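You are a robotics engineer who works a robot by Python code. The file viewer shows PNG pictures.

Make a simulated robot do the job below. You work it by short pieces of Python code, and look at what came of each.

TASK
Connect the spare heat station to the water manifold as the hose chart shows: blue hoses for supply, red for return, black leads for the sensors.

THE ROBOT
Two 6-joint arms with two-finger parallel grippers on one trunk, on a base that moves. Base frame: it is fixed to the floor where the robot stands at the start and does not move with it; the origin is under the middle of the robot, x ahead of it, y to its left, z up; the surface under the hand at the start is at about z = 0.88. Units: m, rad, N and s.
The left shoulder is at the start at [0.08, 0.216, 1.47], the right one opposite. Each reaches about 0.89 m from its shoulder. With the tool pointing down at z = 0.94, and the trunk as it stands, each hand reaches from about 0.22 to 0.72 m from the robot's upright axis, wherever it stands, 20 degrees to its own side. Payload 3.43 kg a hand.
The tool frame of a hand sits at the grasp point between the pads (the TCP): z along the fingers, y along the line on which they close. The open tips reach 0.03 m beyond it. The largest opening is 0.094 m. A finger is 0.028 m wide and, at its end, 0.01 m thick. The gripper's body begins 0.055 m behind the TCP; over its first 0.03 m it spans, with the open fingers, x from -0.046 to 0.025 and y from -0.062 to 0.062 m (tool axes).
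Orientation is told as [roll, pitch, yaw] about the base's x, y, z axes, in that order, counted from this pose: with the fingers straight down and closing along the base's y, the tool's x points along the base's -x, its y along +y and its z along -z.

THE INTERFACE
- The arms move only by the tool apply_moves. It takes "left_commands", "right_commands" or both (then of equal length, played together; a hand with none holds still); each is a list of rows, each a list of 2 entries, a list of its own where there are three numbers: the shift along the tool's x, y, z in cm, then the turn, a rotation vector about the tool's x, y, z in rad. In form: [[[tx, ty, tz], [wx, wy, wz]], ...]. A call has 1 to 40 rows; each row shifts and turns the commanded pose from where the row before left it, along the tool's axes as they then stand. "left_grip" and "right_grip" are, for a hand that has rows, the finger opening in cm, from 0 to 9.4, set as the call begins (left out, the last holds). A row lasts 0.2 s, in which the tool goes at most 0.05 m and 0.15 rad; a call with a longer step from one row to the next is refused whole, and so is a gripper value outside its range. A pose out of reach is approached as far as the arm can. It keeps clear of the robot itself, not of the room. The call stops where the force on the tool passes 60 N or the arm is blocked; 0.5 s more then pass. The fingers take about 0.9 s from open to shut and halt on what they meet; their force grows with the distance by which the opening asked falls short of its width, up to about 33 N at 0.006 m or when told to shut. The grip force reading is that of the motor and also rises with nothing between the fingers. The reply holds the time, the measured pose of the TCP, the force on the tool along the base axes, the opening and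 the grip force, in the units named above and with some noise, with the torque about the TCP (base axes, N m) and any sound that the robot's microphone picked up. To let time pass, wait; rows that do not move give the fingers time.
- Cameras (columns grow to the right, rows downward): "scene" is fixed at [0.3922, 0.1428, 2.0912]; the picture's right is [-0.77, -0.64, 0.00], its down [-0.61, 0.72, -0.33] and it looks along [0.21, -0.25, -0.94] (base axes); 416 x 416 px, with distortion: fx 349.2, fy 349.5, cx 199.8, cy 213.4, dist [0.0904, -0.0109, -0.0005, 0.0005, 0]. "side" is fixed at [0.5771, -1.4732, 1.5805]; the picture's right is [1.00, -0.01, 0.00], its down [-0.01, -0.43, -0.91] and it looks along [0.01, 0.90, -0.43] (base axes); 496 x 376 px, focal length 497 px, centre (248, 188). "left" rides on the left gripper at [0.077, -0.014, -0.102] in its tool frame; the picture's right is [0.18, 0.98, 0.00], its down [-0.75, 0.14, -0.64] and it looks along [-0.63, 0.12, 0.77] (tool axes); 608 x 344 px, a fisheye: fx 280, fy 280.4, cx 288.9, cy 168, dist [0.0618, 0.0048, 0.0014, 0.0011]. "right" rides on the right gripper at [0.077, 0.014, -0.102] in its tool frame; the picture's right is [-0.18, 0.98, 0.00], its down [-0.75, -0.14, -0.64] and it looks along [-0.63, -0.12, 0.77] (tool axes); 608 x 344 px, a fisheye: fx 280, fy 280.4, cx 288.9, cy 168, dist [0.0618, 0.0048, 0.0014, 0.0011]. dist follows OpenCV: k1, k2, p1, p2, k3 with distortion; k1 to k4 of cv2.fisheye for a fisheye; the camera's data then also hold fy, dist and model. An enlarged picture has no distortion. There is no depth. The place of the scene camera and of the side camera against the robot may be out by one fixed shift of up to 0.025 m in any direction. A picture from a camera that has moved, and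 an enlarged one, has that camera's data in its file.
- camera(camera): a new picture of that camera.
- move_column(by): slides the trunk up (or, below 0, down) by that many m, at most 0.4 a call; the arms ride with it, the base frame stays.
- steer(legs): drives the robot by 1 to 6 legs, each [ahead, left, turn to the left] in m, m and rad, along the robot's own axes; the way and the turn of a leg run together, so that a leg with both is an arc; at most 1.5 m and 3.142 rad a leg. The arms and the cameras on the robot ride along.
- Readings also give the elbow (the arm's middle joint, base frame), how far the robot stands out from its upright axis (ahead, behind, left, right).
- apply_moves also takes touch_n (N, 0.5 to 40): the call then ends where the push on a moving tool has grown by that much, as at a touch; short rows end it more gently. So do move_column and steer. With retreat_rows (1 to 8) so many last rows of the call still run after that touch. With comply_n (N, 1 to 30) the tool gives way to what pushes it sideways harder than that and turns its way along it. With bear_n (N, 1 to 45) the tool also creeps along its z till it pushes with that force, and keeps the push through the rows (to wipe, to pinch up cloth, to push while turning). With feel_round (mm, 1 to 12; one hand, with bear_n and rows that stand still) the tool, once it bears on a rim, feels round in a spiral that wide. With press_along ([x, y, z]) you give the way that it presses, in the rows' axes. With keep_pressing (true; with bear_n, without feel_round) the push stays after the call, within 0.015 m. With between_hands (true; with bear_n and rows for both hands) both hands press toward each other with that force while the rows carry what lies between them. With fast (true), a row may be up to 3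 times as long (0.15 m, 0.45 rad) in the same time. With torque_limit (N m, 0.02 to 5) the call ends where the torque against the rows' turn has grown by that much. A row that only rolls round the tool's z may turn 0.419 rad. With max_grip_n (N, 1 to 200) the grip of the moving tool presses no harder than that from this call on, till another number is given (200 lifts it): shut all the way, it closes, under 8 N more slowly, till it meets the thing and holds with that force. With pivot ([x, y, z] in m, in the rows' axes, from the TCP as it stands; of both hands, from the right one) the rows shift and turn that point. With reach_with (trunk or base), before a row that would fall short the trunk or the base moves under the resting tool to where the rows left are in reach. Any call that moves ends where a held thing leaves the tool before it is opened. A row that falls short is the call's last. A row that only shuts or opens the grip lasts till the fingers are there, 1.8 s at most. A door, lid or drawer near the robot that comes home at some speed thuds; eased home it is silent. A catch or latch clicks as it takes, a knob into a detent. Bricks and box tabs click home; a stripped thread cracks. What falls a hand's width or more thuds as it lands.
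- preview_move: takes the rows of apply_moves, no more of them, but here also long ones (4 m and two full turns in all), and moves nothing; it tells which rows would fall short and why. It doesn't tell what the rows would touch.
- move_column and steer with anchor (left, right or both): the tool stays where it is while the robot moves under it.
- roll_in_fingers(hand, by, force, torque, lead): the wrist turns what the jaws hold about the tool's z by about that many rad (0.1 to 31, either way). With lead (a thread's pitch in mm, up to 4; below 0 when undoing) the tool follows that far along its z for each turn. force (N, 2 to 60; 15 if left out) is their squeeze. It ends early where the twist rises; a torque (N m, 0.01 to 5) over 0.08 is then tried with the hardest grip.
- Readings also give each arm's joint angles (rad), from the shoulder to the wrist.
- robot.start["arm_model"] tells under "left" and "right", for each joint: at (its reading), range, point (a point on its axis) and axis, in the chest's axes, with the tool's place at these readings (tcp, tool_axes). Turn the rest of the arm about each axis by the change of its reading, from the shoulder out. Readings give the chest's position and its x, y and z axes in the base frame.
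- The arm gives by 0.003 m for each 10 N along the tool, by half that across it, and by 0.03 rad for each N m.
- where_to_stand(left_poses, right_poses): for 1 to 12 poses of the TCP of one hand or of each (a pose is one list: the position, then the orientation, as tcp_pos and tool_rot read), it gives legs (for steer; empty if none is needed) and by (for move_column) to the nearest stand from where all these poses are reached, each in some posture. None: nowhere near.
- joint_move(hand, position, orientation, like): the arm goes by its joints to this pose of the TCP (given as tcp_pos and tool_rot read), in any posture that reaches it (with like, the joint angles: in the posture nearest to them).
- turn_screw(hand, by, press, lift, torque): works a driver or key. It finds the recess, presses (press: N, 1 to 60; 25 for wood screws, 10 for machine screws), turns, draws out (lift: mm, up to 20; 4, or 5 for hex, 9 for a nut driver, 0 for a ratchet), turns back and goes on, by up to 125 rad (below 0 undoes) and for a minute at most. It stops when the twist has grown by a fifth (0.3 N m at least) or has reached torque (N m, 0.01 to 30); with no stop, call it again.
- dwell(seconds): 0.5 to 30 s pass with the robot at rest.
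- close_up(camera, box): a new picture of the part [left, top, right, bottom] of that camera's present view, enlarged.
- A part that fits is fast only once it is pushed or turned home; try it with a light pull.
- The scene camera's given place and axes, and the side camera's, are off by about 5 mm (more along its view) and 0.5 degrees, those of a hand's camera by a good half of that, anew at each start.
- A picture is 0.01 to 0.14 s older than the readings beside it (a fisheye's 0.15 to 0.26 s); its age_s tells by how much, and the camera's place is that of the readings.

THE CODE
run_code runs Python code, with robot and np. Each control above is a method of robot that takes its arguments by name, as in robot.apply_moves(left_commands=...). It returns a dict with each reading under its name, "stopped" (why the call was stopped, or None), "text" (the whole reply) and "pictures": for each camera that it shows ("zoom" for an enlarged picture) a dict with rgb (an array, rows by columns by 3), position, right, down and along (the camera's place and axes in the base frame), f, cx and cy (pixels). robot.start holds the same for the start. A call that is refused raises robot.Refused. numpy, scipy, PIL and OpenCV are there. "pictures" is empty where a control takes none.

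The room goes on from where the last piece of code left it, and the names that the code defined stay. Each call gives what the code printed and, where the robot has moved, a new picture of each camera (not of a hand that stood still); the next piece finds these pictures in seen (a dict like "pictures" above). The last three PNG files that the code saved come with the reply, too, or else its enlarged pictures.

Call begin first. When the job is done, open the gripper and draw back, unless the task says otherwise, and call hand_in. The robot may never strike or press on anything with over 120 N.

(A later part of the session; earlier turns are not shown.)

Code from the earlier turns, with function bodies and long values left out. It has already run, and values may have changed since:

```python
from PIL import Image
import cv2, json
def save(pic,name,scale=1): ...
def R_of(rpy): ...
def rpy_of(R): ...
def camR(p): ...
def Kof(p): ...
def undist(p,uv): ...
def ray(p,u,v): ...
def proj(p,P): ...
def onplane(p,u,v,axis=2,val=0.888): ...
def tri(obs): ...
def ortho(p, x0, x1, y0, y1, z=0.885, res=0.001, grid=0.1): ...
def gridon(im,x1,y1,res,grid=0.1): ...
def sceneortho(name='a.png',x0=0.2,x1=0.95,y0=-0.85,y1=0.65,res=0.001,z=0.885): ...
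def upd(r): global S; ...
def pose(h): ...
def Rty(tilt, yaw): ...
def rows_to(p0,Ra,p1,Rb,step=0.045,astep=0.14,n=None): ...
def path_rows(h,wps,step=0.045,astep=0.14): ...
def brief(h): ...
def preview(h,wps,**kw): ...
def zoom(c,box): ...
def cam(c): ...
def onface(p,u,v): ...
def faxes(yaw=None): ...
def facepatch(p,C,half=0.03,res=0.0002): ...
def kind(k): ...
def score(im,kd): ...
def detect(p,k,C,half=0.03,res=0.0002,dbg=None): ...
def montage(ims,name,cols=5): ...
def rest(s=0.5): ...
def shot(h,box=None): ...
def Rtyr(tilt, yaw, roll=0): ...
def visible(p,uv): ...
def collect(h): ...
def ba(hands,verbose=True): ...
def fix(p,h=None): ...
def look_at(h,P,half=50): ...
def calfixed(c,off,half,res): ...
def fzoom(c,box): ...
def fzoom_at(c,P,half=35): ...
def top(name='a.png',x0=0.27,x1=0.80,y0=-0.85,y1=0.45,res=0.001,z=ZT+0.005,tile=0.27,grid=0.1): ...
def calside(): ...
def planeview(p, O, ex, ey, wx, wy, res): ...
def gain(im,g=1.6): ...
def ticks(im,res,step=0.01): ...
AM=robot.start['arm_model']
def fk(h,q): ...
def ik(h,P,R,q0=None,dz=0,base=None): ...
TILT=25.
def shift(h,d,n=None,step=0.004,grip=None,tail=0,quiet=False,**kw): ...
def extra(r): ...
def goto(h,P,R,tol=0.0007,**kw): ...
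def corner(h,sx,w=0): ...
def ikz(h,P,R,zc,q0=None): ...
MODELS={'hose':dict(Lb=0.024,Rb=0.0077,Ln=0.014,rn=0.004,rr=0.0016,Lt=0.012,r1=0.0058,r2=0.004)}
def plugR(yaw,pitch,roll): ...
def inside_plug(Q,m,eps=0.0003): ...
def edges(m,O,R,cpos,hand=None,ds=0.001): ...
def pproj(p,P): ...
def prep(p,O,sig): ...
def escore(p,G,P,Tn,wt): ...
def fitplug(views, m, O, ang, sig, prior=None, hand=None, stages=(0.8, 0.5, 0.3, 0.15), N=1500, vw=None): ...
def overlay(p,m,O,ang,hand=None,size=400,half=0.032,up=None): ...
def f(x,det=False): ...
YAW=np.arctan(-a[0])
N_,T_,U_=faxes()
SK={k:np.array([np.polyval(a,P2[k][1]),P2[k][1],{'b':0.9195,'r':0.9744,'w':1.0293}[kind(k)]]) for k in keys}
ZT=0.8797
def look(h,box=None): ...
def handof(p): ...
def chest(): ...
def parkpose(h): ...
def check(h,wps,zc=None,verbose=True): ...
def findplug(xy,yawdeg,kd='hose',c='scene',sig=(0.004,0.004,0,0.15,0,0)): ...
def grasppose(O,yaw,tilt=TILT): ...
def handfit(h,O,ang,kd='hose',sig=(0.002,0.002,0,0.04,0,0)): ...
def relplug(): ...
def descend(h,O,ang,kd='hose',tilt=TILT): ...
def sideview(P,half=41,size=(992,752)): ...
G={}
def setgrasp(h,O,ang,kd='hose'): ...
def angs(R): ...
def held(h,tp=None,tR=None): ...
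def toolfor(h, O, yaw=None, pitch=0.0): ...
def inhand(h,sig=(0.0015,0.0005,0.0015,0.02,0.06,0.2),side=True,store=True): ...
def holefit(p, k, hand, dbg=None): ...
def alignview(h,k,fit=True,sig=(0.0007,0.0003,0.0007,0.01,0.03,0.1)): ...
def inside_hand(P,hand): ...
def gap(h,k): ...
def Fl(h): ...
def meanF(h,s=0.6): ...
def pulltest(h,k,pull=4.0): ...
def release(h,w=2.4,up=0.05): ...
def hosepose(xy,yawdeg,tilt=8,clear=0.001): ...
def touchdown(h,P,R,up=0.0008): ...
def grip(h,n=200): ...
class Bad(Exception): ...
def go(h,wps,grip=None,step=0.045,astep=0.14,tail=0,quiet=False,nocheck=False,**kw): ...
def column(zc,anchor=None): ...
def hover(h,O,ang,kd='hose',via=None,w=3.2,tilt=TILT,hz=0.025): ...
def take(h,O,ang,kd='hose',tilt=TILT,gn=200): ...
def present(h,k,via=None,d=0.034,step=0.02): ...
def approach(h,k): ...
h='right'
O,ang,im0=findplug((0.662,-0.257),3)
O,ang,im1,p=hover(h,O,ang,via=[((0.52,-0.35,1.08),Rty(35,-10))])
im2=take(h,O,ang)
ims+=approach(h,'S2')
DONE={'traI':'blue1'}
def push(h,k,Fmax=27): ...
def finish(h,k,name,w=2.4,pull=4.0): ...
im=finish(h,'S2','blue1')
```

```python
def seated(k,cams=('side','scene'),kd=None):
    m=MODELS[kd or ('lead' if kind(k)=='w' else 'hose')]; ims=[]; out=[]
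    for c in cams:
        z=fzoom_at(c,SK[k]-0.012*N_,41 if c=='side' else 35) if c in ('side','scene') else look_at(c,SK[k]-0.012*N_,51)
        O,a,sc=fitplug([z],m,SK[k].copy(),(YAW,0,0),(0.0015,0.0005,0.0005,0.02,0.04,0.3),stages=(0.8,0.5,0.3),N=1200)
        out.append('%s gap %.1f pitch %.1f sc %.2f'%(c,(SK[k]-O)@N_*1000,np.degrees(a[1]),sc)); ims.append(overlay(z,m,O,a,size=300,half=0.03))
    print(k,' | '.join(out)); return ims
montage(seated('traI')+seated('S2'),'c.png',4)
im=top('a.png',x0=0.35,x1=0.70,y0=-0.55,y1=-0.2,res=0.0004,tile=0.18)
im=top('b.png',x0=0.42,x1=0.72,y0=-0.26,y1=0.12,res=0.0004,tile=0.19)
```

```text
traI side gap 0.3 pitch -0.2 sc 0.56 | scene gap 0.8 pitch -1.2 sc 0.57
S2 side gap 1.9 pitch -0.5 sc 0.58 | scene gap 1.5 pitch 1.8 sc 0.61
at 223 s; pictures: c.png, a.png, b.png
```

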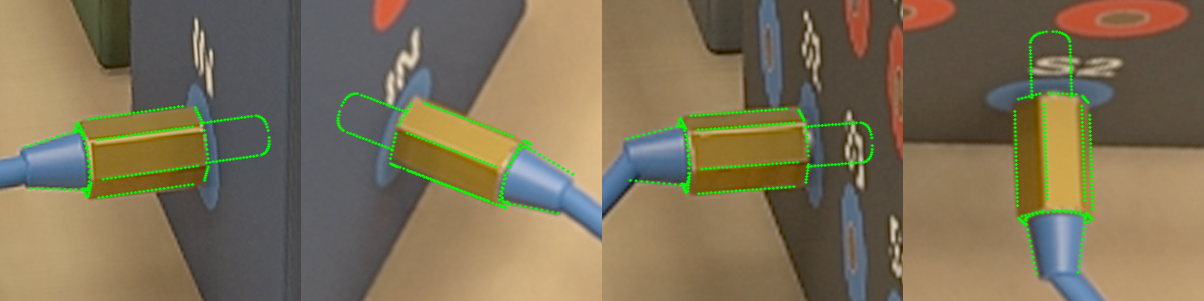

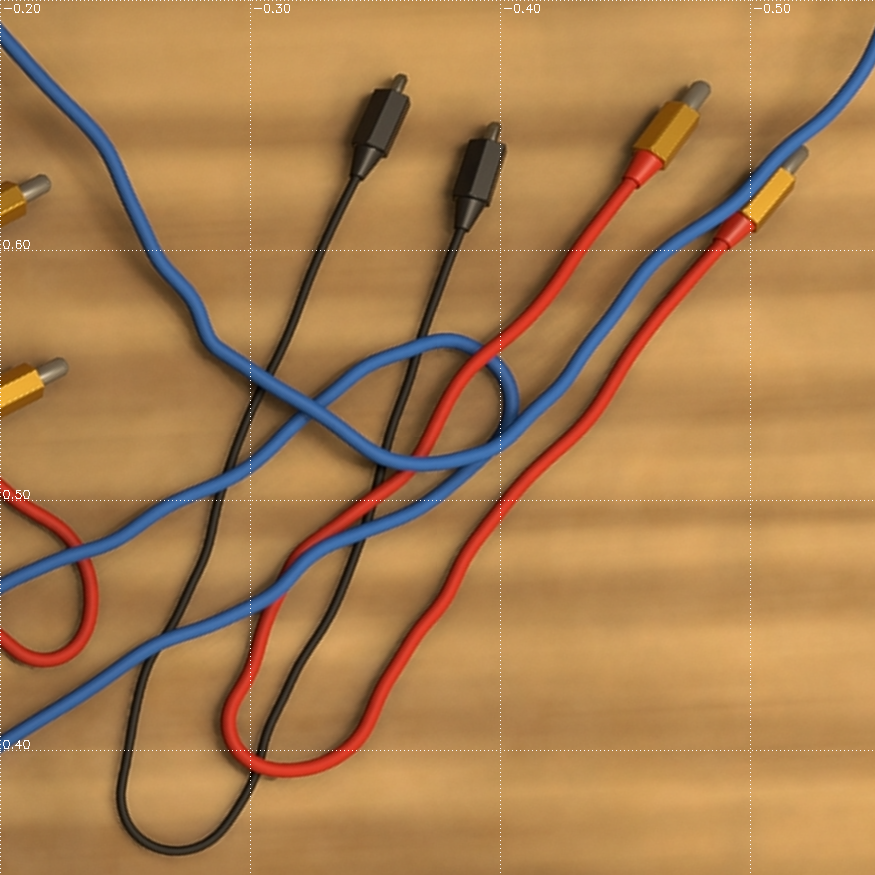

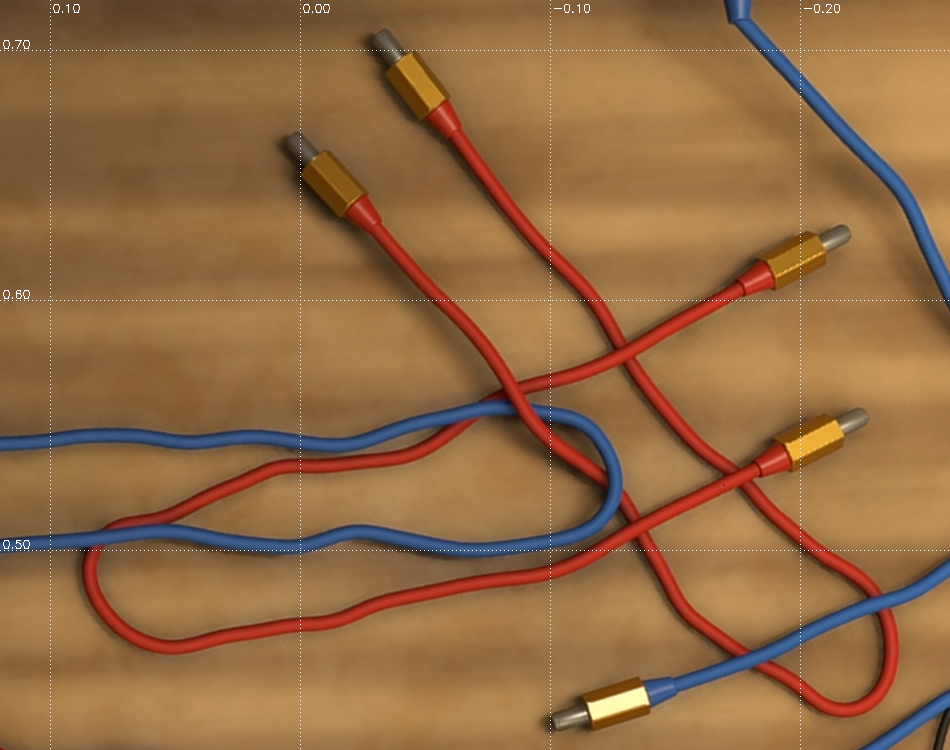

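```python
def stepin(h,k,d,F):
    lat=np.clip(F[1]*0.0002,-0.0006,0.0006)*(abs(F[1])>2.5)*T_+np.clip((F[2]+0.5)*0.0002,-0.0006,0.0006)*(abs(F[2]+0.5)>2.5)*U_
    r=shift(h,d*N_+lat,step=0.001,touch_n=12,quiet=True); e1=extra(r); r2=rest(); F=Fl(h); e1+=extra(r2)
    print('  push: gap %.1f'%gap(h,k),F,e1 or ''); return F,any('heard' in l for l in e1)
def push(h,k,Fmax=27,Fhome=18):
    m=MODELS[G[h]['kd']]; g=gap(h,k); d=g/1000-(m['Ln']-0.006)
    r=shift(h,d*N_,step=0.0015,touch_n=9,quiet=True); F=meanF(h,0.5); print('  in: gap %.1f'%gap(h,k),F,extra(r) or '')
    if gap(h,k)>m['Ln']*1000-2.2: raise Bad('nose did not enter')
    snap=any('heard' in l for l in extra(r))
    for i in range(20):
        if (snap and F[0]<-Fhome) or F[0]<-Fmax: break
        F,s=stepin(h,k,0.003 if F[0]>-11 else 0.002,F); snap|=s
    return snap
def regrip(h,k,g=0.0015,kd='hose',via=None):
    O=SK[k]-g*N_; G[h]=dict(O=np.array([-0.0138,0,0.0368]),R=Rty(25,0).T,kd=kd); P,R=toolfor(h,O)
    go(h,(via or [])+[(P-0.03*N_+[0,0,0.06],R),(P-0.005*N_+[0,0,0.025],R)],grip=2.6,quiet=True); rest()
    go(h,[(P,R)],step=0.006,quiet=True); rest(); m=MODELS[kd]
    p=look_at(h,O-0.012*N_,51); O2,a2,sc=fitplug([p],dict(m,Ln=0.0045),O,(YAW,0,0),(0.001,0.002,0.001,0.01,0.02,0.2),hand=handof(p)); print(O2-O,sc)
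    P2,_=toolfor(h,O2); shift(h,P2-p['tp'],n=1,quiet=True); rest(); grip(h); return overlay(p,m,O2,a2,handof(p))
im=regrip(h,'S2',via=[((0.52,-0.35,1.1),Rty(35,-10))])
F=meanF(h); print(gap(h,'S2'),F)
for i in range(8):
    if F[0]<-19: break
    F,s=stepin(h,'S2',0.002,F)
def relax(h,k):
    for i in range(4):
        F=meanF(h)
        if np.abs(F-[0,0,-0.5]).max()<2.2: break
        shift(h,np.clip(F[0]*0.00035,-0.005,0.003)*N_+np.clip(F[1]*0.0002,-.002,.002)*T_+np.clip((F[2]+0.5)*0.0002,-.002,.002)*U_,step=0.0015,quiet=True)
    print('  relaxed: gap %.1f'%gap(h,k),F)
relax(h,'S2'); release(h)
go(h,[((0.58,-0.25,1.08),Rty(35,0)),((0.47,-0.45,1.12),Rty(45,-20)),parkpose(h)],quiet=True); rest()
montage([im]+seated('S2'),'a.png')
```

```text
[-0.0004  0.001  -0.0008] 0.7907387519333777
right pos [ 0.7095 -0.1661  0.9467] rpy(deg) [  0.2 -24.8   2.7] F [-0.4, -0.6, 0.4] w 0.0144 gf 33.1
2.4191238754332822 [-0.2 -0.9  0.6]
  push: gap 2.4 [-4.6 -1.1  0.1] 
  push: gap 2.3 [-8.2 -0.6 -0.7] 
  push: gap 2.4 [-11.7  -0.3  -0.4] 
  push: gap 0.3 [-13.1  -0.8  -0.5] 
  push: gap 0.2 [-15.   -1.1  -0.4] 
  push: gap -0.1 [-18.1  -1.5  -0.1] 
  push: gap -0.4 [-20.7  -0.3   0.3] 
  relaxed: gap -0.5 [-1.9 -1.   0.4]
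right pos [ 0.6821 -0.1672  0.9979] rpy(deg) [  0.5 -24.8   2.6] F [-0.4, -0.3, -1.2] w 0.0234 gf 0.1 | err mm [-2.4 -0.4  0.2]
S2 side gap -0.2 pitch 0.4 sc 0.56 | scene gap 0.7 pitch -0.5 sc 0.62
at 251 s; pictures: scene, side, a.png
```

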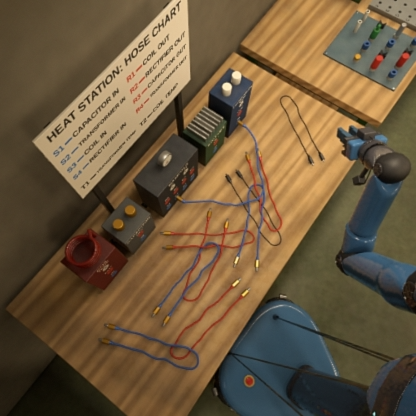

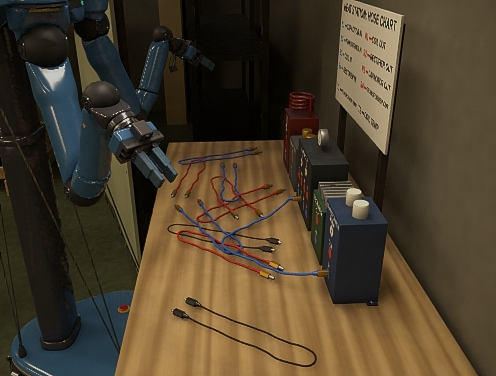

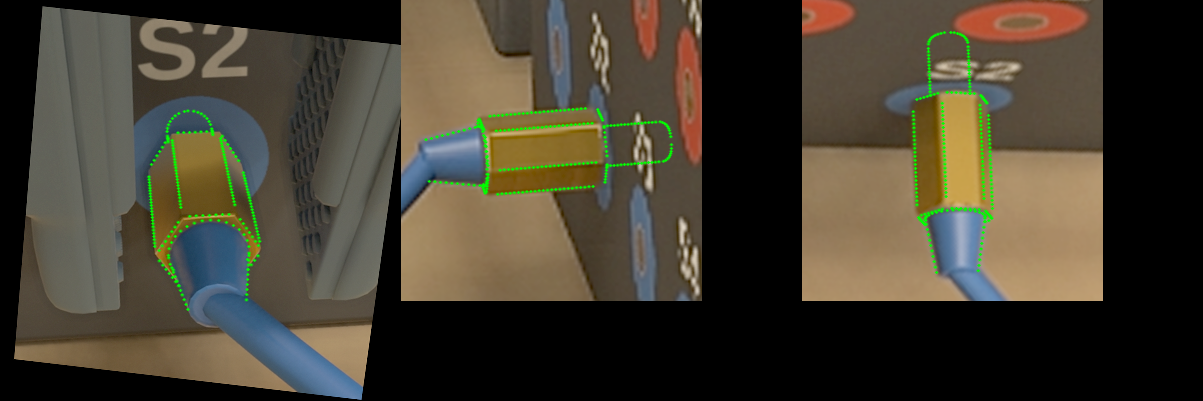

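```python
def finish(h,k,name,w=2.4,pull=3.5):
    if not push(h,k,Fhome=19): raise Bad('no snap')
    if not pulltest(h,k,pull): raise Bad('pull test failed')
    release(h,w); rest(); DONE[k]=name
    p=look_at(h,SK[k]-0.012*N_,70); return cv2.resize(gain(p['rgb'][::-1,::-1]),(400,400))
def feas(xy,yawdeg,hands=('right','left'),tilt=TILT,zcs=(1.25,1.3,1.37,1.44,1.5)):
    y=np.radians(yawdeg); O=np.array([xy[0],xy[1],0.886])+0.012*np.array([np.cos(y),np.sin(y),0]); P,R=grasppose(O,y,tilt)
    for h in hands:
        out=[]
        for zc in zcs:
            ms=[]
            for dz in (0,0.06):
                q0=np.array(AM[h]['at']); sh=np.array([0.08,0.216 if h=='left' else -0.216]); az=np.arctan2(P[1]-sh[1],P[0]-sh[0]); q0[0]=az*(1 if h=='left' else -1); q0[1]=0.4; q0[3]=1.4; q0[5]=-1.6; q0[6]=y-az
                q,e,mg,j,el=ikz(h,P+[0,0,dz],R,zc,q0=q0); ms.append(-9 if e>0.001 else min(mg,q[3]-0.3))
            out.append('%.2f:%.2f/%.2f'%(zc,*ms))
        print(h,xy,yawdeg,' '.join(out))
feas((0.54,0.173),90); feas((0.497,0.175),95); feas((0.44,-0.128),107); feas((0.378,-0.16),125)
O,ang,im0=findplug((0.54,0.173),90)
P,R=grasppose(O,ang[0]); via=[((0.52,-0.35,1.1),Rty(35,-10)),((0.56,0.0,1.06),Rty(30,50))]
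print(check(h,via+[(P+[0,0,0.07],R),(P,R)]))
```

```text
right (0.54, 0.173) 90 1.25:0.20/0.07 1.30:0.32/0.18 1.37:0.50/0.34 1.44:0.64/0.53 1.50:0.26/0.64
left (0.54, 0.173) 90 1.25:-0.24/-0.37 1.30:-0.12/-0.26 1.37:0.05/-0.10 1.44:0.25/0.08 1.50:0.43/0.25
right (0.497, 0.175) 95 1.25:0.13/-0.00 1.30:0.25/0.11 1.37:0.43/0.28 1.44:0.64/0.46 1.50:0.53/0.64
left (0.497, 0.175) 95 1.25:-0.33/-0.46 1.30:-0.21/-0.35 1.37:-0.03/-0.19 1.44:0.16/-0.00 1.50:0.34/0.16
right (0.44, -0.128) 107 1.25:-1.82/-2.00 1.30:-1.71/-1.85 1.37:-1.59/-1.69 1.44:-1.49/-1.57 1.50:-1.41/-1.49
left (0.44, -0.128) 107 1.25:-0.33/-0.46 1.30:-0.20/-0.35 1.37:0.00/-0.18 1.44:0.16/0.04 1.50:-9.00/0.16
right (0.378, -0.16) 125 1.25:-1.51/-1.77 1.30:-1.37/-1.55 1.37:-1.24/-1.35 1.44:-1.14/-1.22 1.50:-1.07/-1.14
left (0.378, -0.16) 125 1.25:-0.40/-0.54 1.30:-0.27/-0.43 1.37:-0.08/-0.25 1.44:-0.09/-0.09 1.50:-9.00/-0.09
plug [0.5395 0.1831 0.8865] [92.4  0.   0. ] score 0.72
check right err 0.000 margin (np.float64(0.07), 5) elbow z 1.03 end q [-0.55  0.57  0.    1.18  0.38 -1.52 -1.04]
True
at 251 s; pictures: 617_zoom.png
```

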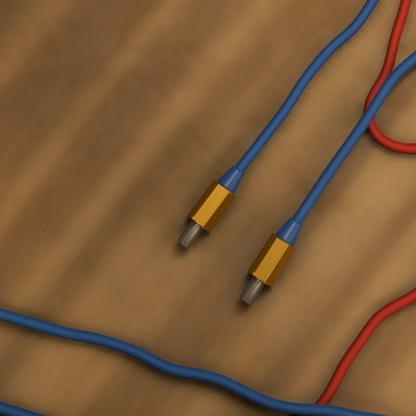

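```python
def feas(xy,yawdeg,hands=('right','left'),tilt=TILT,zcs=(1.25,1.3,1.37,1.44,1.5),base=(0,0)):
    y=np.radians(yawdeg); O=np.array([xy[0]-base[0],xy[1]-base[1],0.886])+0.012*np.array([np.cos(y),np.sin(y),0]); P,R=grasppose(O,y,tilt)
    for h in hands:
        out=[]; sg=1 if h=='left' else -1
        for zc in zcs:
            ms=[]
            for dz in (0,0.06):
                q0=np.array(AM[h]['at']); az=np.arctan2(P[1]-sg*0.216,P[0]-0.08); q0[0]=az*sg; q0[1]=0.4; q0[3]=1.4; q0[5]=-1.6; q0[6]=(y-az)*sg
                q,e,mg,j,el=ikz(h,P+[0,0,dz],R,zc,q0=q0); ms.append(-9 if e>0.001 else min(mg,q[3]-0.3))
            out.append('%.2f:%.2f/%.2f'%(zc,*ms))
        print(h,xy,yawdeg,' '.join(out))
feas((0.44,-0.128),107,('right',)); feas((0.378,-0.16),125,('right',))
O,ang,im1,p=hover(h,O,ang,via=via)
im2=take(h,O,ang)
shift(h,[0,0,0.04],step=0.01,quiet=True)
go(h,[((0.60,0.12,0.96),Rty(25,70)),((0.645,0.03,0.96),Rty(25,40))],step=0.015,astep=0.07); rest()
s1,z=sideview([0.56,-0.02,0.9],70); montage([im0,im1,im2],'b.png',3); Image.fromarray(s1).save('a.png')
```

```text
right (0.44, -0.128) 107 1.25:-0.36/-0.50 1.30:-0.23/-0.38 1.37:-0.04/-0.20 1.44:0.15/-0.02 1.50:0.32/0.15
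right (0.378, -0.16) 125 1.25:-0.54/-0.69 1.30:-0.41/-0.57 1.37:-0.21/-0.38 1.44:-0.01/-0.18 1.50:0.17/-0.01
hand fit [0.5405 0.1812 0.8865] [93.4  0.   0. ] score 0.66 moved [ 1.  -1.9  0. ]
touch z-P -0.4 mm [-1.0, -0.5, 1.9]
hand fit [0.5399 0.1804 0.8865] [93.1  0.   0. ] score 0.70 moved [-0.5 -0.8  0. ]
dz 0.4; to go along -1.0, left 1.8 mm; yaw off -0.3
right pos [0.542  0.1552 0.9138] rpy(deg) [  0.4 -25.2  93.5] F [-0.4, -0.6, -0.7] w 0.0145 gf 33.4
grasp O tool [-11.3   0.   35.4]
right pos [0.6442 0.0289 0.9592] rpy(deg) [ -0.2 -25.3  39.8] F [-0.1, 0.2, 0.0] w 0.0145 gf 32.9 | err mm [-0.8 -1.1 -0.8]
at 269 s; pictures: scene, right, side, b.png, a.png
```

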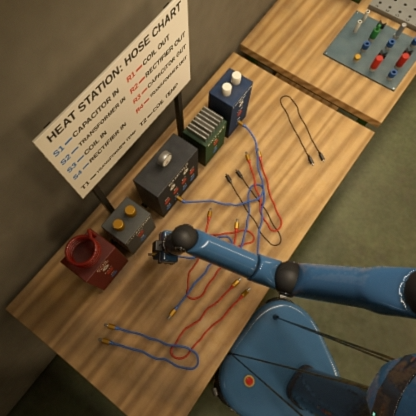

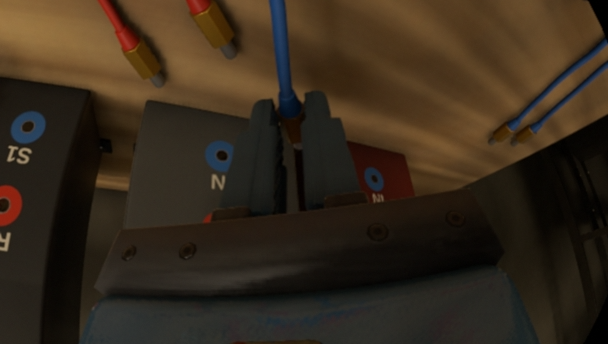

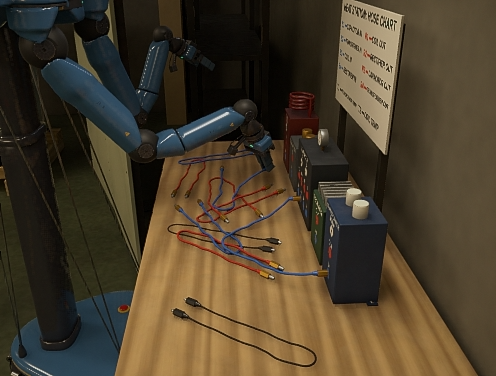

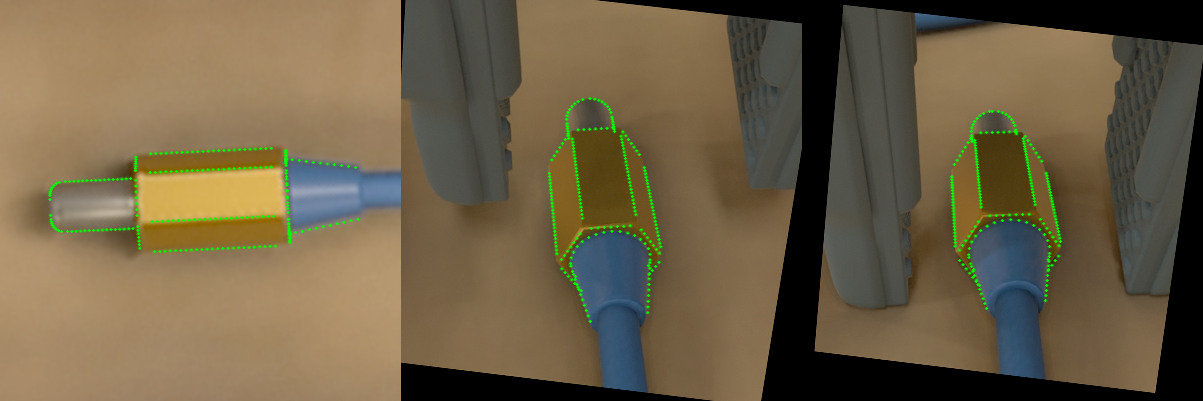

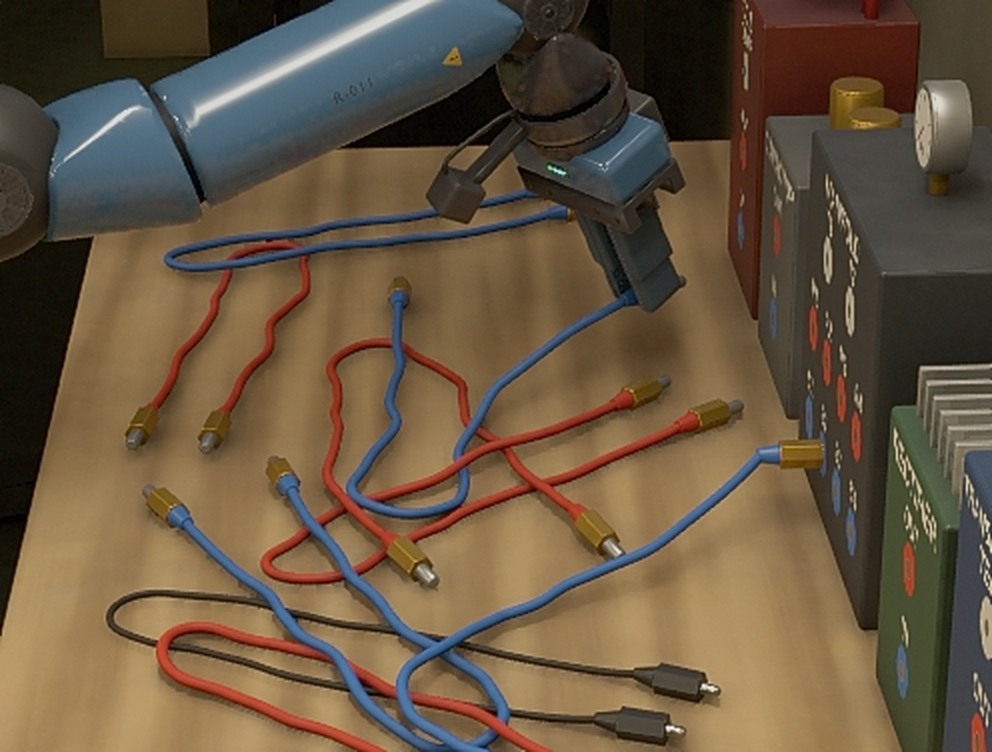

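```python
def ready(h,k,via=None,side=True):
    present(h,k,via,step=0.015)
    ims=inhand(h,sig=(0.0015,0.0004,0.001,0.012,0.05,0.2),side=side)
    fwd=(pose(h)[1]@G[h]['O'])@N_; print('front face ahead of TCP %.1f mm'%(fwd*1000))
    ims+=approach(h,k); return [cv2.resize(i,(400,400)) for i in ims]
ims=ready(h,'S1',via=[((0.66,-0.05,0.955),Rty(25,18))])
montage(ims,'a.png',4)
s1,z=sideview([0.58,-0.08,0.9],70); Image.fromarray(s1).save('b.png')
```

```text
right pos [ 0.6789 -0.1245  0.9476] rpy(deg) [  0.1 -25.2   3.1] F [0.8, -0.2, -0.3] w 0.0145 gf 32.8
guess score 0.00 O tool [-11.3  -0.   35.4] tip tool [-24.   -0.   41.4] ang [3.1 0.1 0.1] tip [ 0.7179 -0.1213  0.9202]
hand score 0.71 O tool [-12.6   0.2  37. ] tip tool [-25.2   0.1  43. ] ang [ 2.9 -0.3  1.7] tip [ 0.7197 -0.121   0.9192]
side score 0.73 O tool [-12.6   0.2  37.5] tip tool [-25.3   0.1  43.4] ang [2.9 0.3 2.3] tip [ 0.7199 -0.121   0.9189]
front face ahead of TCP 27.1 mm
 plug refit score 0.71 moved [ 0.5 -0.  -0.3] dang [ 0.   0.2 -0.1]
 hole score 0.78 vis 0.24 off map (left 0.6, up -0.4); tip->hole: ahead 17.3 left 1.6 up 0.1 mm; yaw -0.1 pitch -0.2
 plug refit score 0.75 moved [ 0.2 -0.1 -0.1] dang [0.  0.1 0.1]
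 hole score 0.81 vis 0.26 off map (left 0.9, up -1.3); tip->hole: ahead 4.9 left -0.9 up -0.2 mm; yaw -0.1 pitch -0.0
 hole score 0.81 vis 0.26 off map (left 0.9, up -1.2); tip->hole: ahead 4.9 left -0.9 up -0.1 mm; yaw -0.1 pitch -0.0
 hole score 0.80 vis 0.21 off map (left 1.3, up -1.0); tip->hole: ahead 4.9 left 0.6 up 0.6 mm; yaw -0.0 pitch -0.1
 hole score 0.79 vis 0.21 off map (left 1.2, up -1.0); tip->hole: ahead 4.5 left 0.4 up 0.1 mm; yaw -0.0 pitch -0.1
at 276 s; pictures: scene, right, side, a.png, b.png
```

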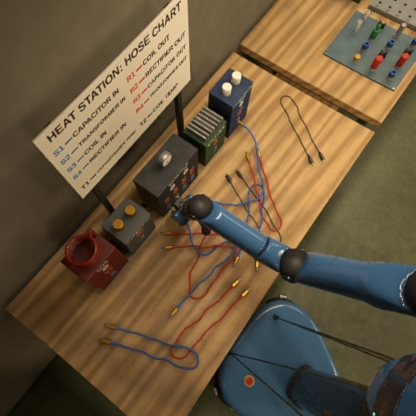

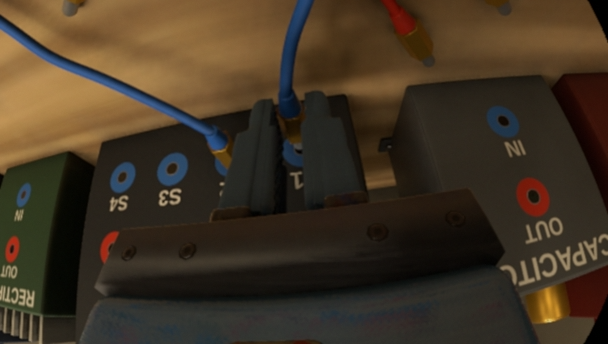

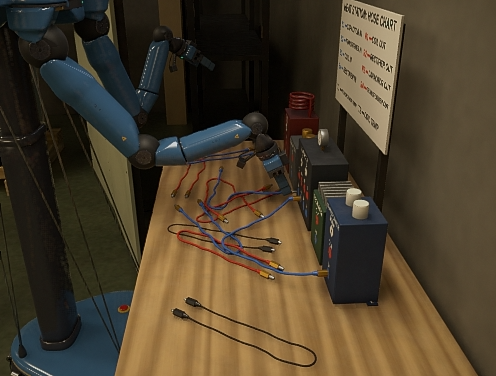

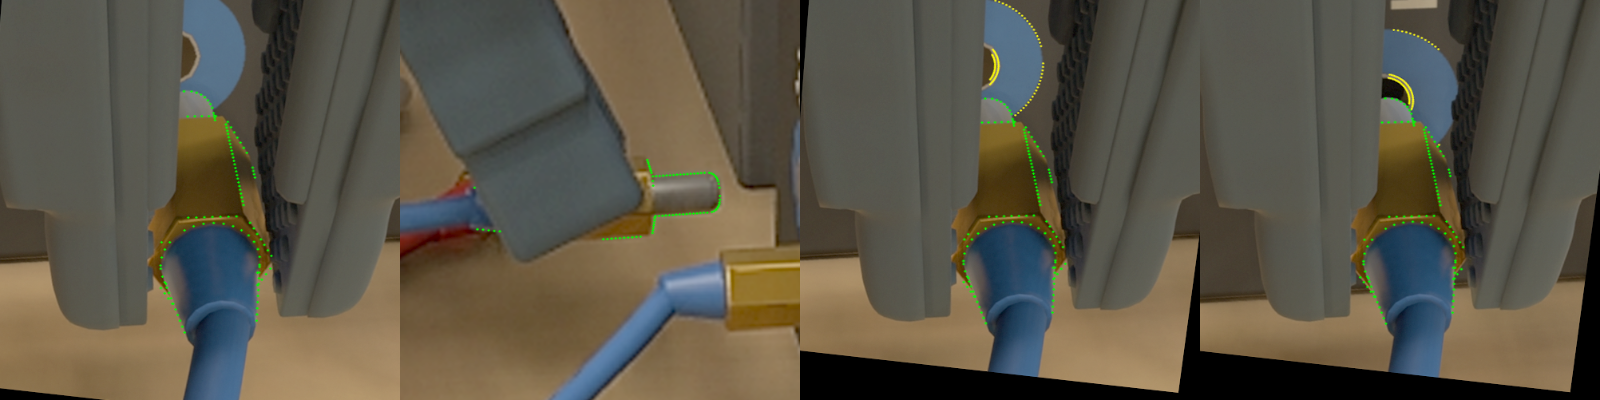

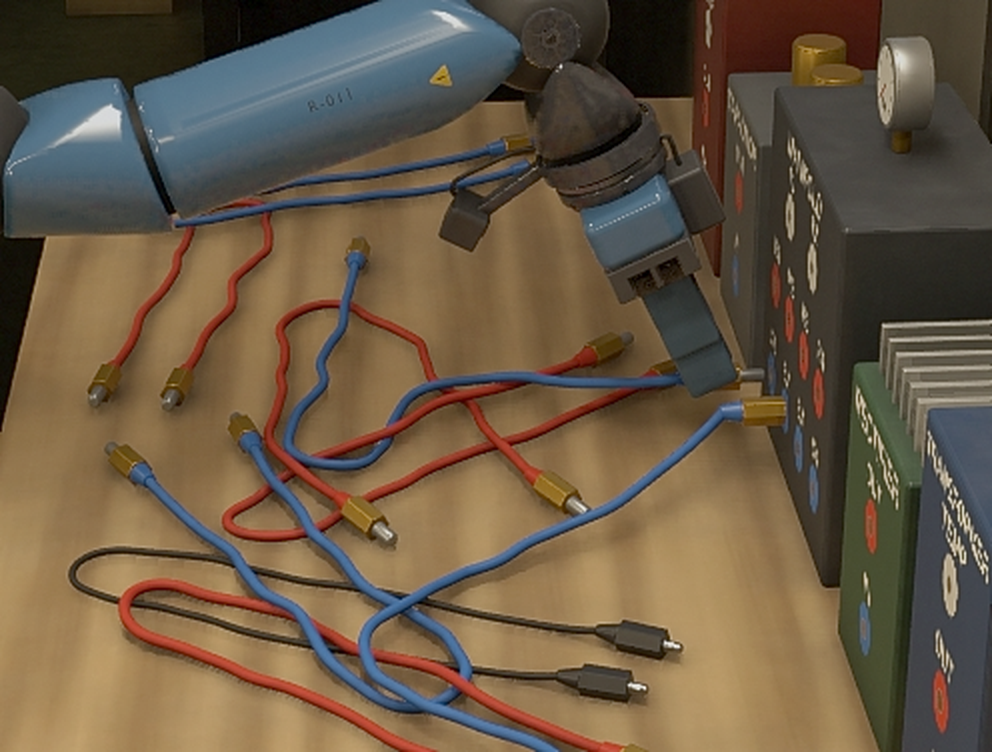

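```python
def away(h):
    p,R=pose(h); sg=1 if h=='left' else -1; zc=chest()
    go(h,[((min(p[0],0.62),p[1],max(p[2],zc-0.29)),Rty(38,np.clip(np.degrees(rpy_of(R)[2]),-40,40))),((0.48,sg*0.45,zc-0.24),Rty(48,sg*20)),parkpose(h)],quiet=True); rest()
im=finish(h,'S1','blue2'); away(h)
montage([im]+seated('S1'),'b.png'); T=top('a.png',y0=-0.6,y1=0.4)
```

```text
in: gap 10.1 [-3.5  1.2 -1.2] 
  push: gap 7.4 [-3.8 -0.6 -1.3] 
  push: gap 5.1 [-7.5 -0.4  0.3] 
  push: gap 4.5 [-11.4   0.6   1.3] 
  push: gap 4.4 [-13.7  -0.3   0.6] 
  push: gap 1.0 [-10.1   0.2  -0.9] ['heard: snap']
  push: gap 0.1 [-14.    0.9   0.3] 
  push: gap -0.2 [-19.3  -0.9   0.3] 
  pull: gap -0.3 [-7.3  0.3 -0.1]
  pull: gap -0.3 [-0.9  0.6 -2.1]
  pull: gap -0.4 [ 1.6 -1.1 -1.5]
  pull: gap -0.3 [ 4.8 -1.5  0.9]
  relaxed: gap -0.2 [ 1.3  1.4 -1.1]
right pos [ 0.6791 -0.1217  0.9976] rpy(deg) [  0.2 -25.3   3. ] F [-0.3, -0.1, -0.5] w 0.0236 gf 0.0 | err mm [-0.1  1.  -0.3]
S1 side gap 0.2 pitch 1.2 sc 0.58 | scene gap 0.5 pitch -1.3 sc 0.64
at 303 s; pictures: scene, right, side, b.png, a.png
```

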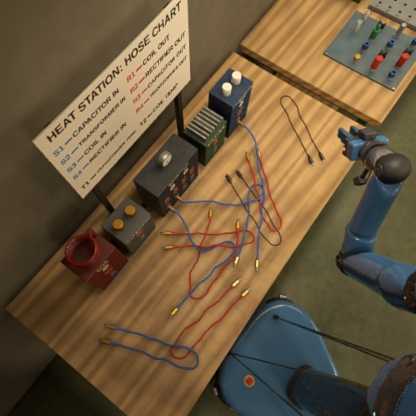

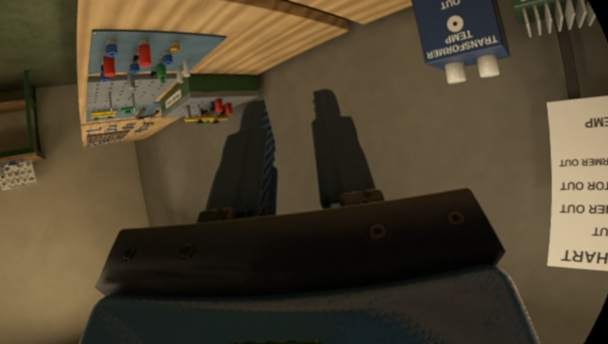

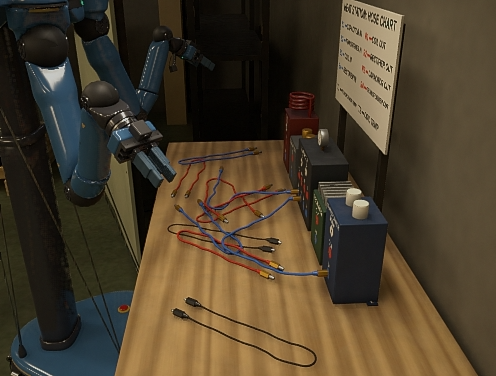

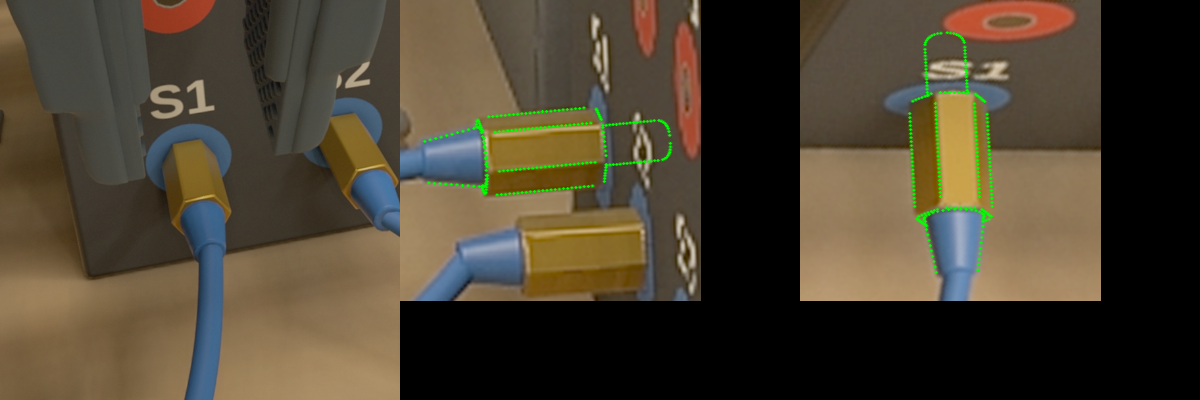

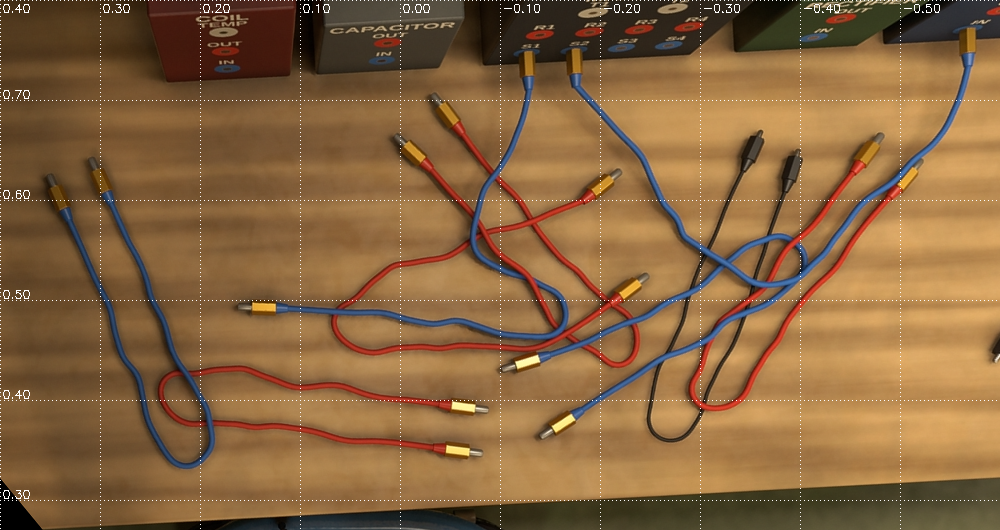

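```python
def pick(h,xy,yawdeg,via=None,kd='hose',w=3.2,tilt=TILT,lift=0.04):
    O,ang,im0=findplug(xy,yawdeg,kd)
    O,ang,im1,p=hover(h,O,ang,kd,via=via,w=w,tilt=tilt)
    im2=take(h,O,ang,kd,tilt)
    shift(h,[0,0,lift],step=0.01,quiet=True); return [im0,im1,im2]
ims0=pick(h,(0.493,0.137),86,via=[((0.52,-0.35,1.1),Rty(35,-10)),((0.56,0.0,1.06),Rty(30,50))])
ims=ready(h,'capI',via=[((0.57,0.10,0.96),Rty(25,55)),((0.63,0.05,0.955),Rty(25,22))])
montage(ims0+ims,'a.png',4)
```

```text
plug [0.4933 0.1483 0.8865] [87.4  0.   0. ] score 0.73
hand fit [0.4934 0.1449 0.8865] [88.  0.  0.] score 0.67 moved [ 0.1 -3.4  0. ]
touch z-P -0.5 mm [0.5, -0.3, 0.8]
hand fit [0.494  0.1455 0.8865] [88.  0.  0.] score 0.71 moved [0.6 0.6 0. ]
dz 0.4; to go along -1.3, left -0.7 mm; yaw off 0.0
right pos [0.4933 0.1194 0.9135] rpy(deg) [  0.1 -24.9  88.4] F [0.2, -0.3, -0.3] w 0.0144 gf 33.2
grasp O tool [-12.3   0.   35.4]
right pos [0.6699 0.0205 0.9466] rpy(deg) [ -0.2 -25.2   3.2] F [0.6, 0.2, -0.7] w 0.0144 gf 33.2
guess score 0.00 O tool [-12.3   0.   35.4] tip tool [-25.    0.   41.3] ang [ 3.1  0.4 -0.2] tip [0.7098 0.0228 0.9197]
hand score 0.71 O tool [-14.2   0.3  37.1] tip tool [-26.9   0.3  43. ] ang [3.3 0.3 1.8] tip [0.7122 0.0233 0.919 ]
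side score 0.69 O tool [-14.1   0.3  38.2] tip tool [-26.7   0.3  44.2] ang [ 3.3 -0.2  1.7] tip [0.7125 0.0233 0.9178]
front face ahead of TCP 28.7 mm
 plug refit score 0.71 moved [ 0.3  0.  -0.2] dang [-0.   0.1  0. ]
 hole score 0.78 vis 0.33 off map (left 2.0, up -0.2); tip->hole: ahead 17.5 left -0.9 up 0.5 mm; yaw 0.3 pitch 0.3
 plug refit score 0.71 moved [ 0.3 -0.1 -0.3] dang [-0.1  0.6 -0.7]
 hole score 0.79 vis 0.14 off map (left 1.3, up -1.8); tip->hole: ahead 6.0 left 1.7 up -0.5 mm; yaw -0.3 pitch 0.5
 hole score 0.79 vis 0.21 off map (left 1.6, up -1.8); tip->hole: ahead 4.9 left 0.3 up 0.4 mm; yaw -0.3 pitch 0.4
at 324 s; pictures: scene, right, side, a.png
```

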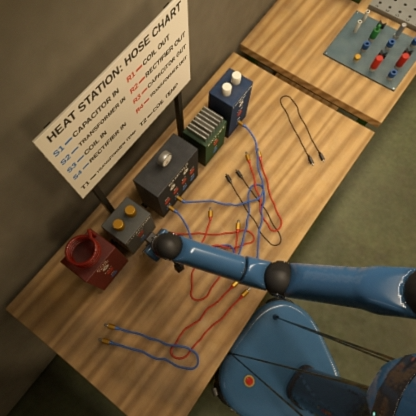

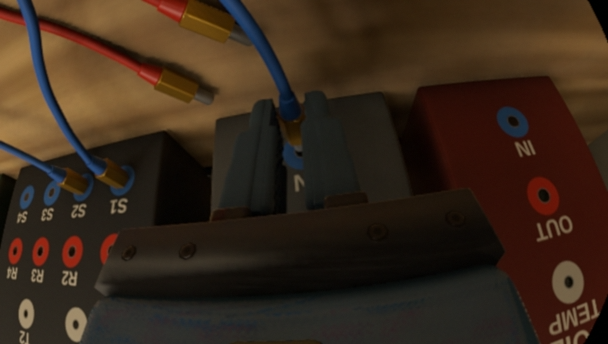

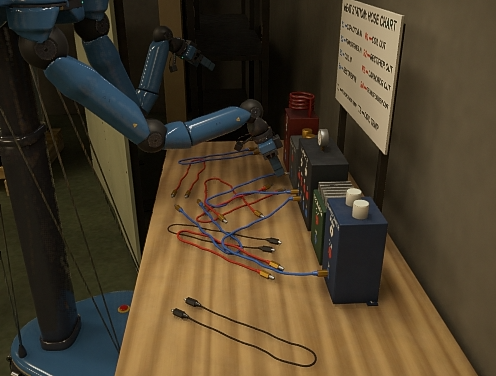

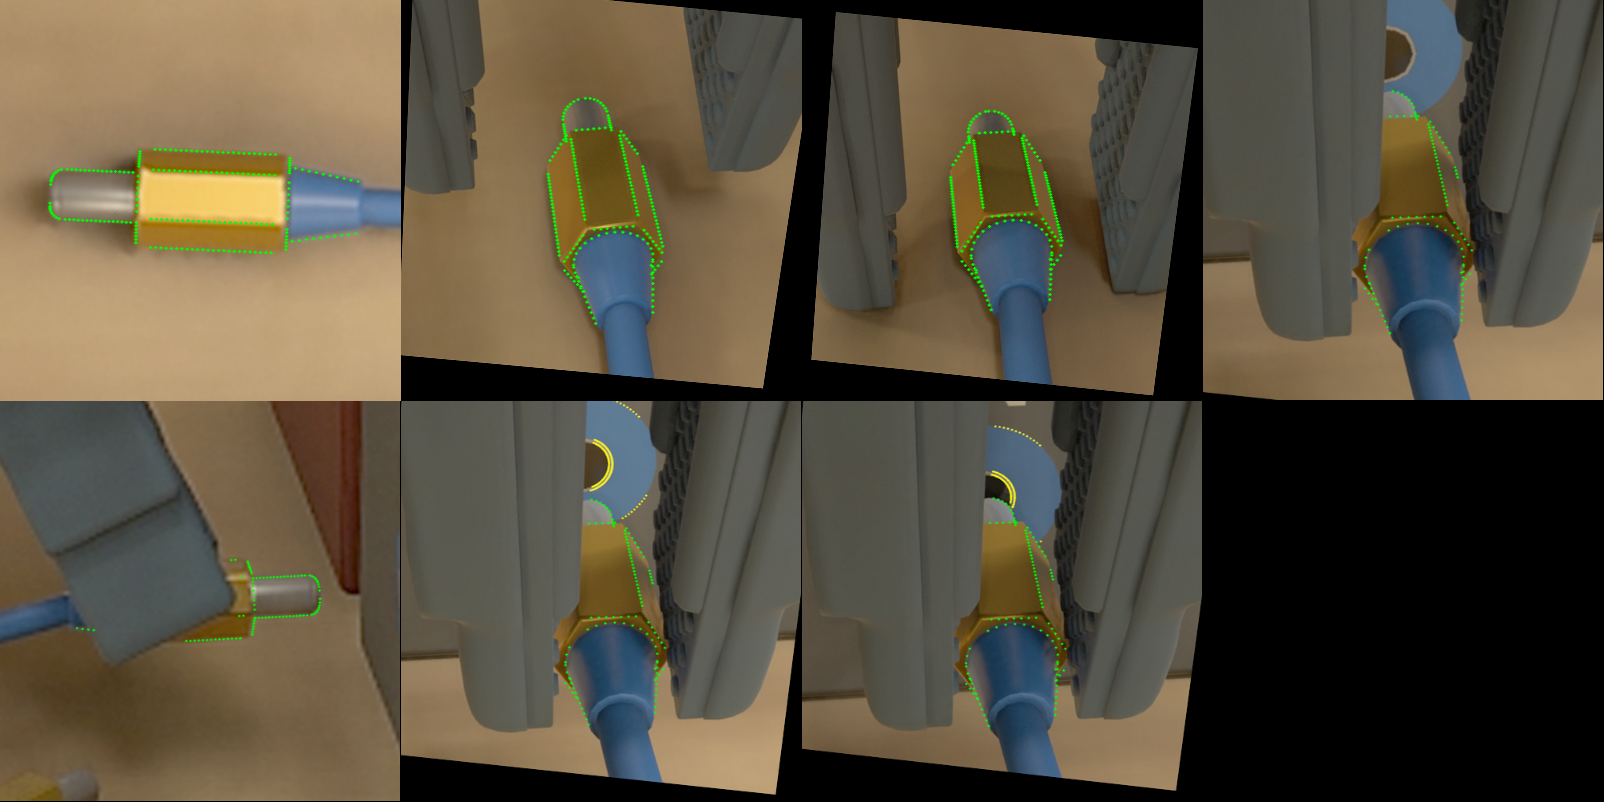

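```python
im=finish(h,'capI','blue2'); away(h)
montage([im]+seated('capI'),'b.png'); T=top('a.png',y0=-0.6,y1=0.4)
```

```text
in: gap 9.9 [-3.5  2.5  0.8] 
  push: gap 7.0 [-3.   1.9  1. ] 
  push: gap 5.3 [-7.9  2.5  0.3] 
  push: gap 4.5 [-11.3   1.5   0.6] 
  push: gap 5.2 [-12.3  -0.6   0.9] 
  push: gap 0.7 [-12.6   0.6   1. ] ['heard: snap']
  push: gap 0.1 [-12.2   2.1  -0.4] 
  push: gap 0.0 [-16.2   0.3   0.5] 
  push: gap -0.2 [-18.1   0.8   2.2] 
  push: gap -1.7 [-20.9   0.7   1.8] 
  pull: gap -1.8 [-11.9   1.    0.4]
  pull: gap -1.8 [-1.9  1.9 -1.9]
  pull: gap -1.7 [ 1.4  2.4 -1.6]
  pull: gap -1.2 [ 3.8  2.3 -1.2]
  relaxed: gap -1.2 [1.2 2.4 1.3]
right pos [0.6721 0.0191 0.9967] rpy(deg) [  0.3 -24.9   2.7] F [-0.8, -0.5, 0.8] w 0.0235 gf 0.1 | err mm [0.3 0.1 1.1]
capI side gap 0.6 pitch 1.2 sc 0.57 | scene gap 1.3 pitch -1.4 sc 0.63
at 355 s; pictures: scene, right, side, b.png, a.png
```

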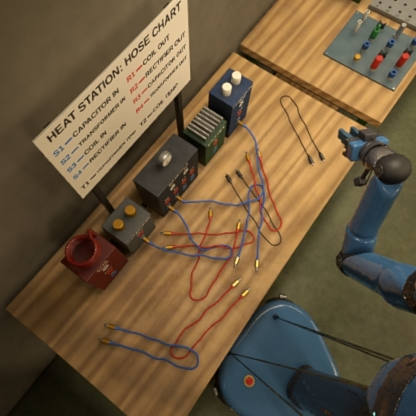

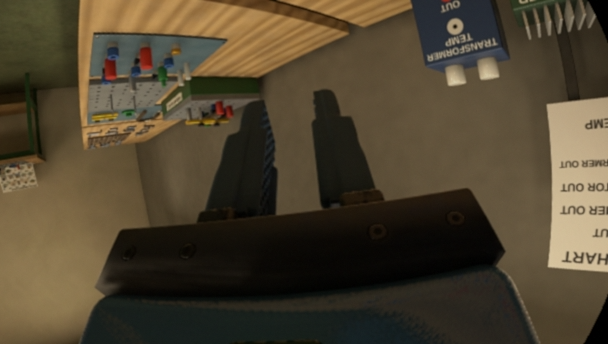

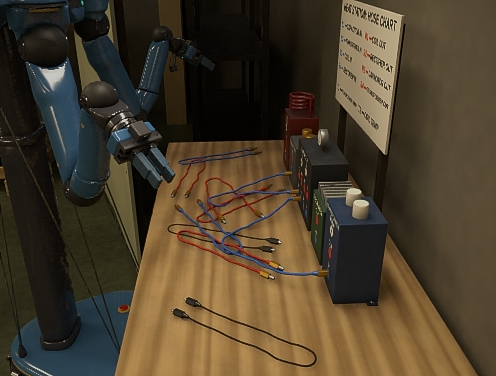

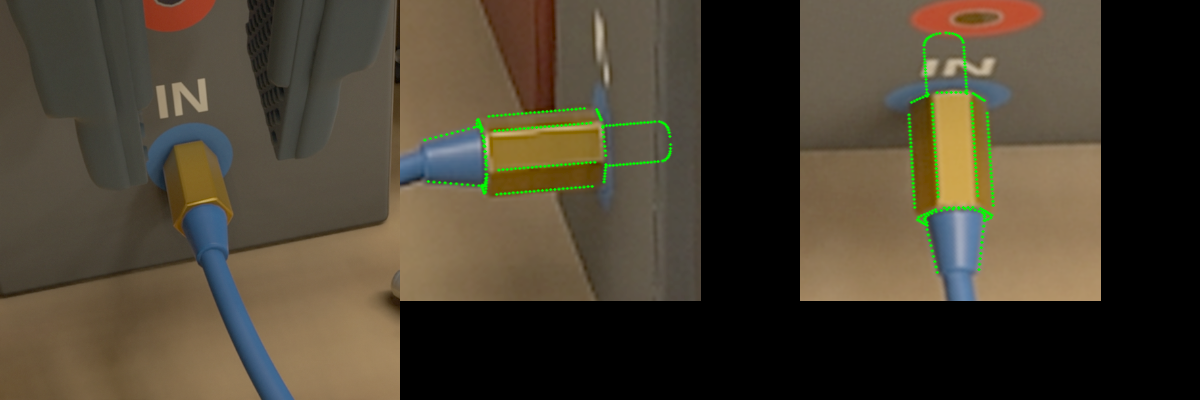

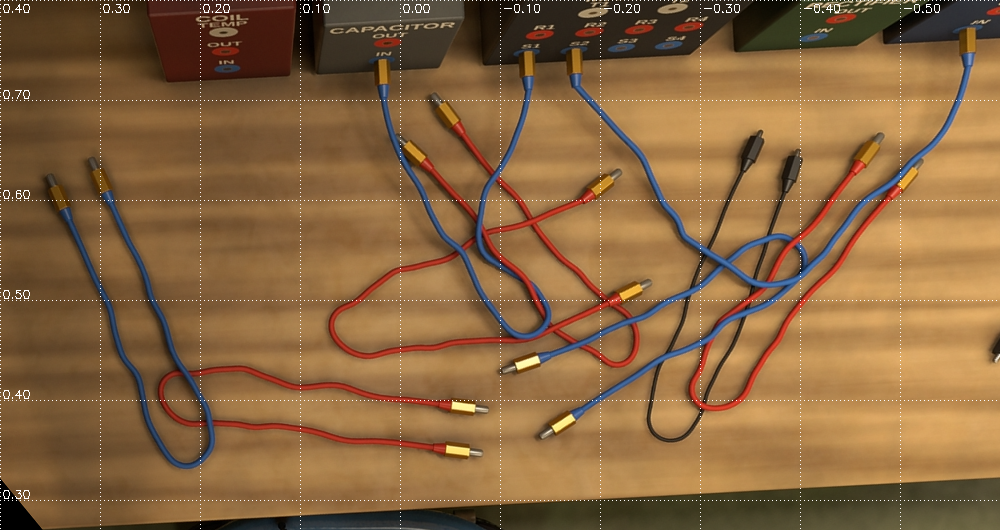

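```python
column(1.50)
O,ang,im0=findplug((0.437,-0.126),108)
via=[((0.52,-0.35,1.12),Rty(35,0)),((0.52,-0.17,1.02),Rty(28,70))]
O,ang,im1,p=hover(h,O,ang,via=via,w=2.1)
def footprint(p,O,ang,w,tilt=TILT,half=0.045):
    P,R=grasppose(O,ang[0],tilt); u=plugR(ang[0],0,0); C=O-0.015*u[:,0]; C[2]=ZT+0.005; res=half/200
    im=gain(planeview(p,C,-u[:,1],u[:,0],half,half,res))
    for sg in (-1,1):
        a0,a1=sorted([sg*w/200,sg*(w/200+0.0105)]); b=(P-C)@u[:,0]
        cv2.rectangle(im,(int((a0+half)/res),int((half-b-0.014)/res)),(int((a1+half)/res),int((half-b+0.003)/res)),(0,255,0),1)
    return im
montage([im0,im1,footprint(look_at(h,O,90),O,ang,2.1)],'a.png',3)
```

```text
chest 1.4979 None []
plug [ 0.4339 -0.1149  0.8865] [108.1   0.    0. ] score 0.67
hand fit [ 0.4339 -0.117   0.8865] [109.9   0.    0. ] score 0.53 moved [ 0.1 -2.1  0. ]
at 363 s; pictures: scene, right, left, side, a.png
```

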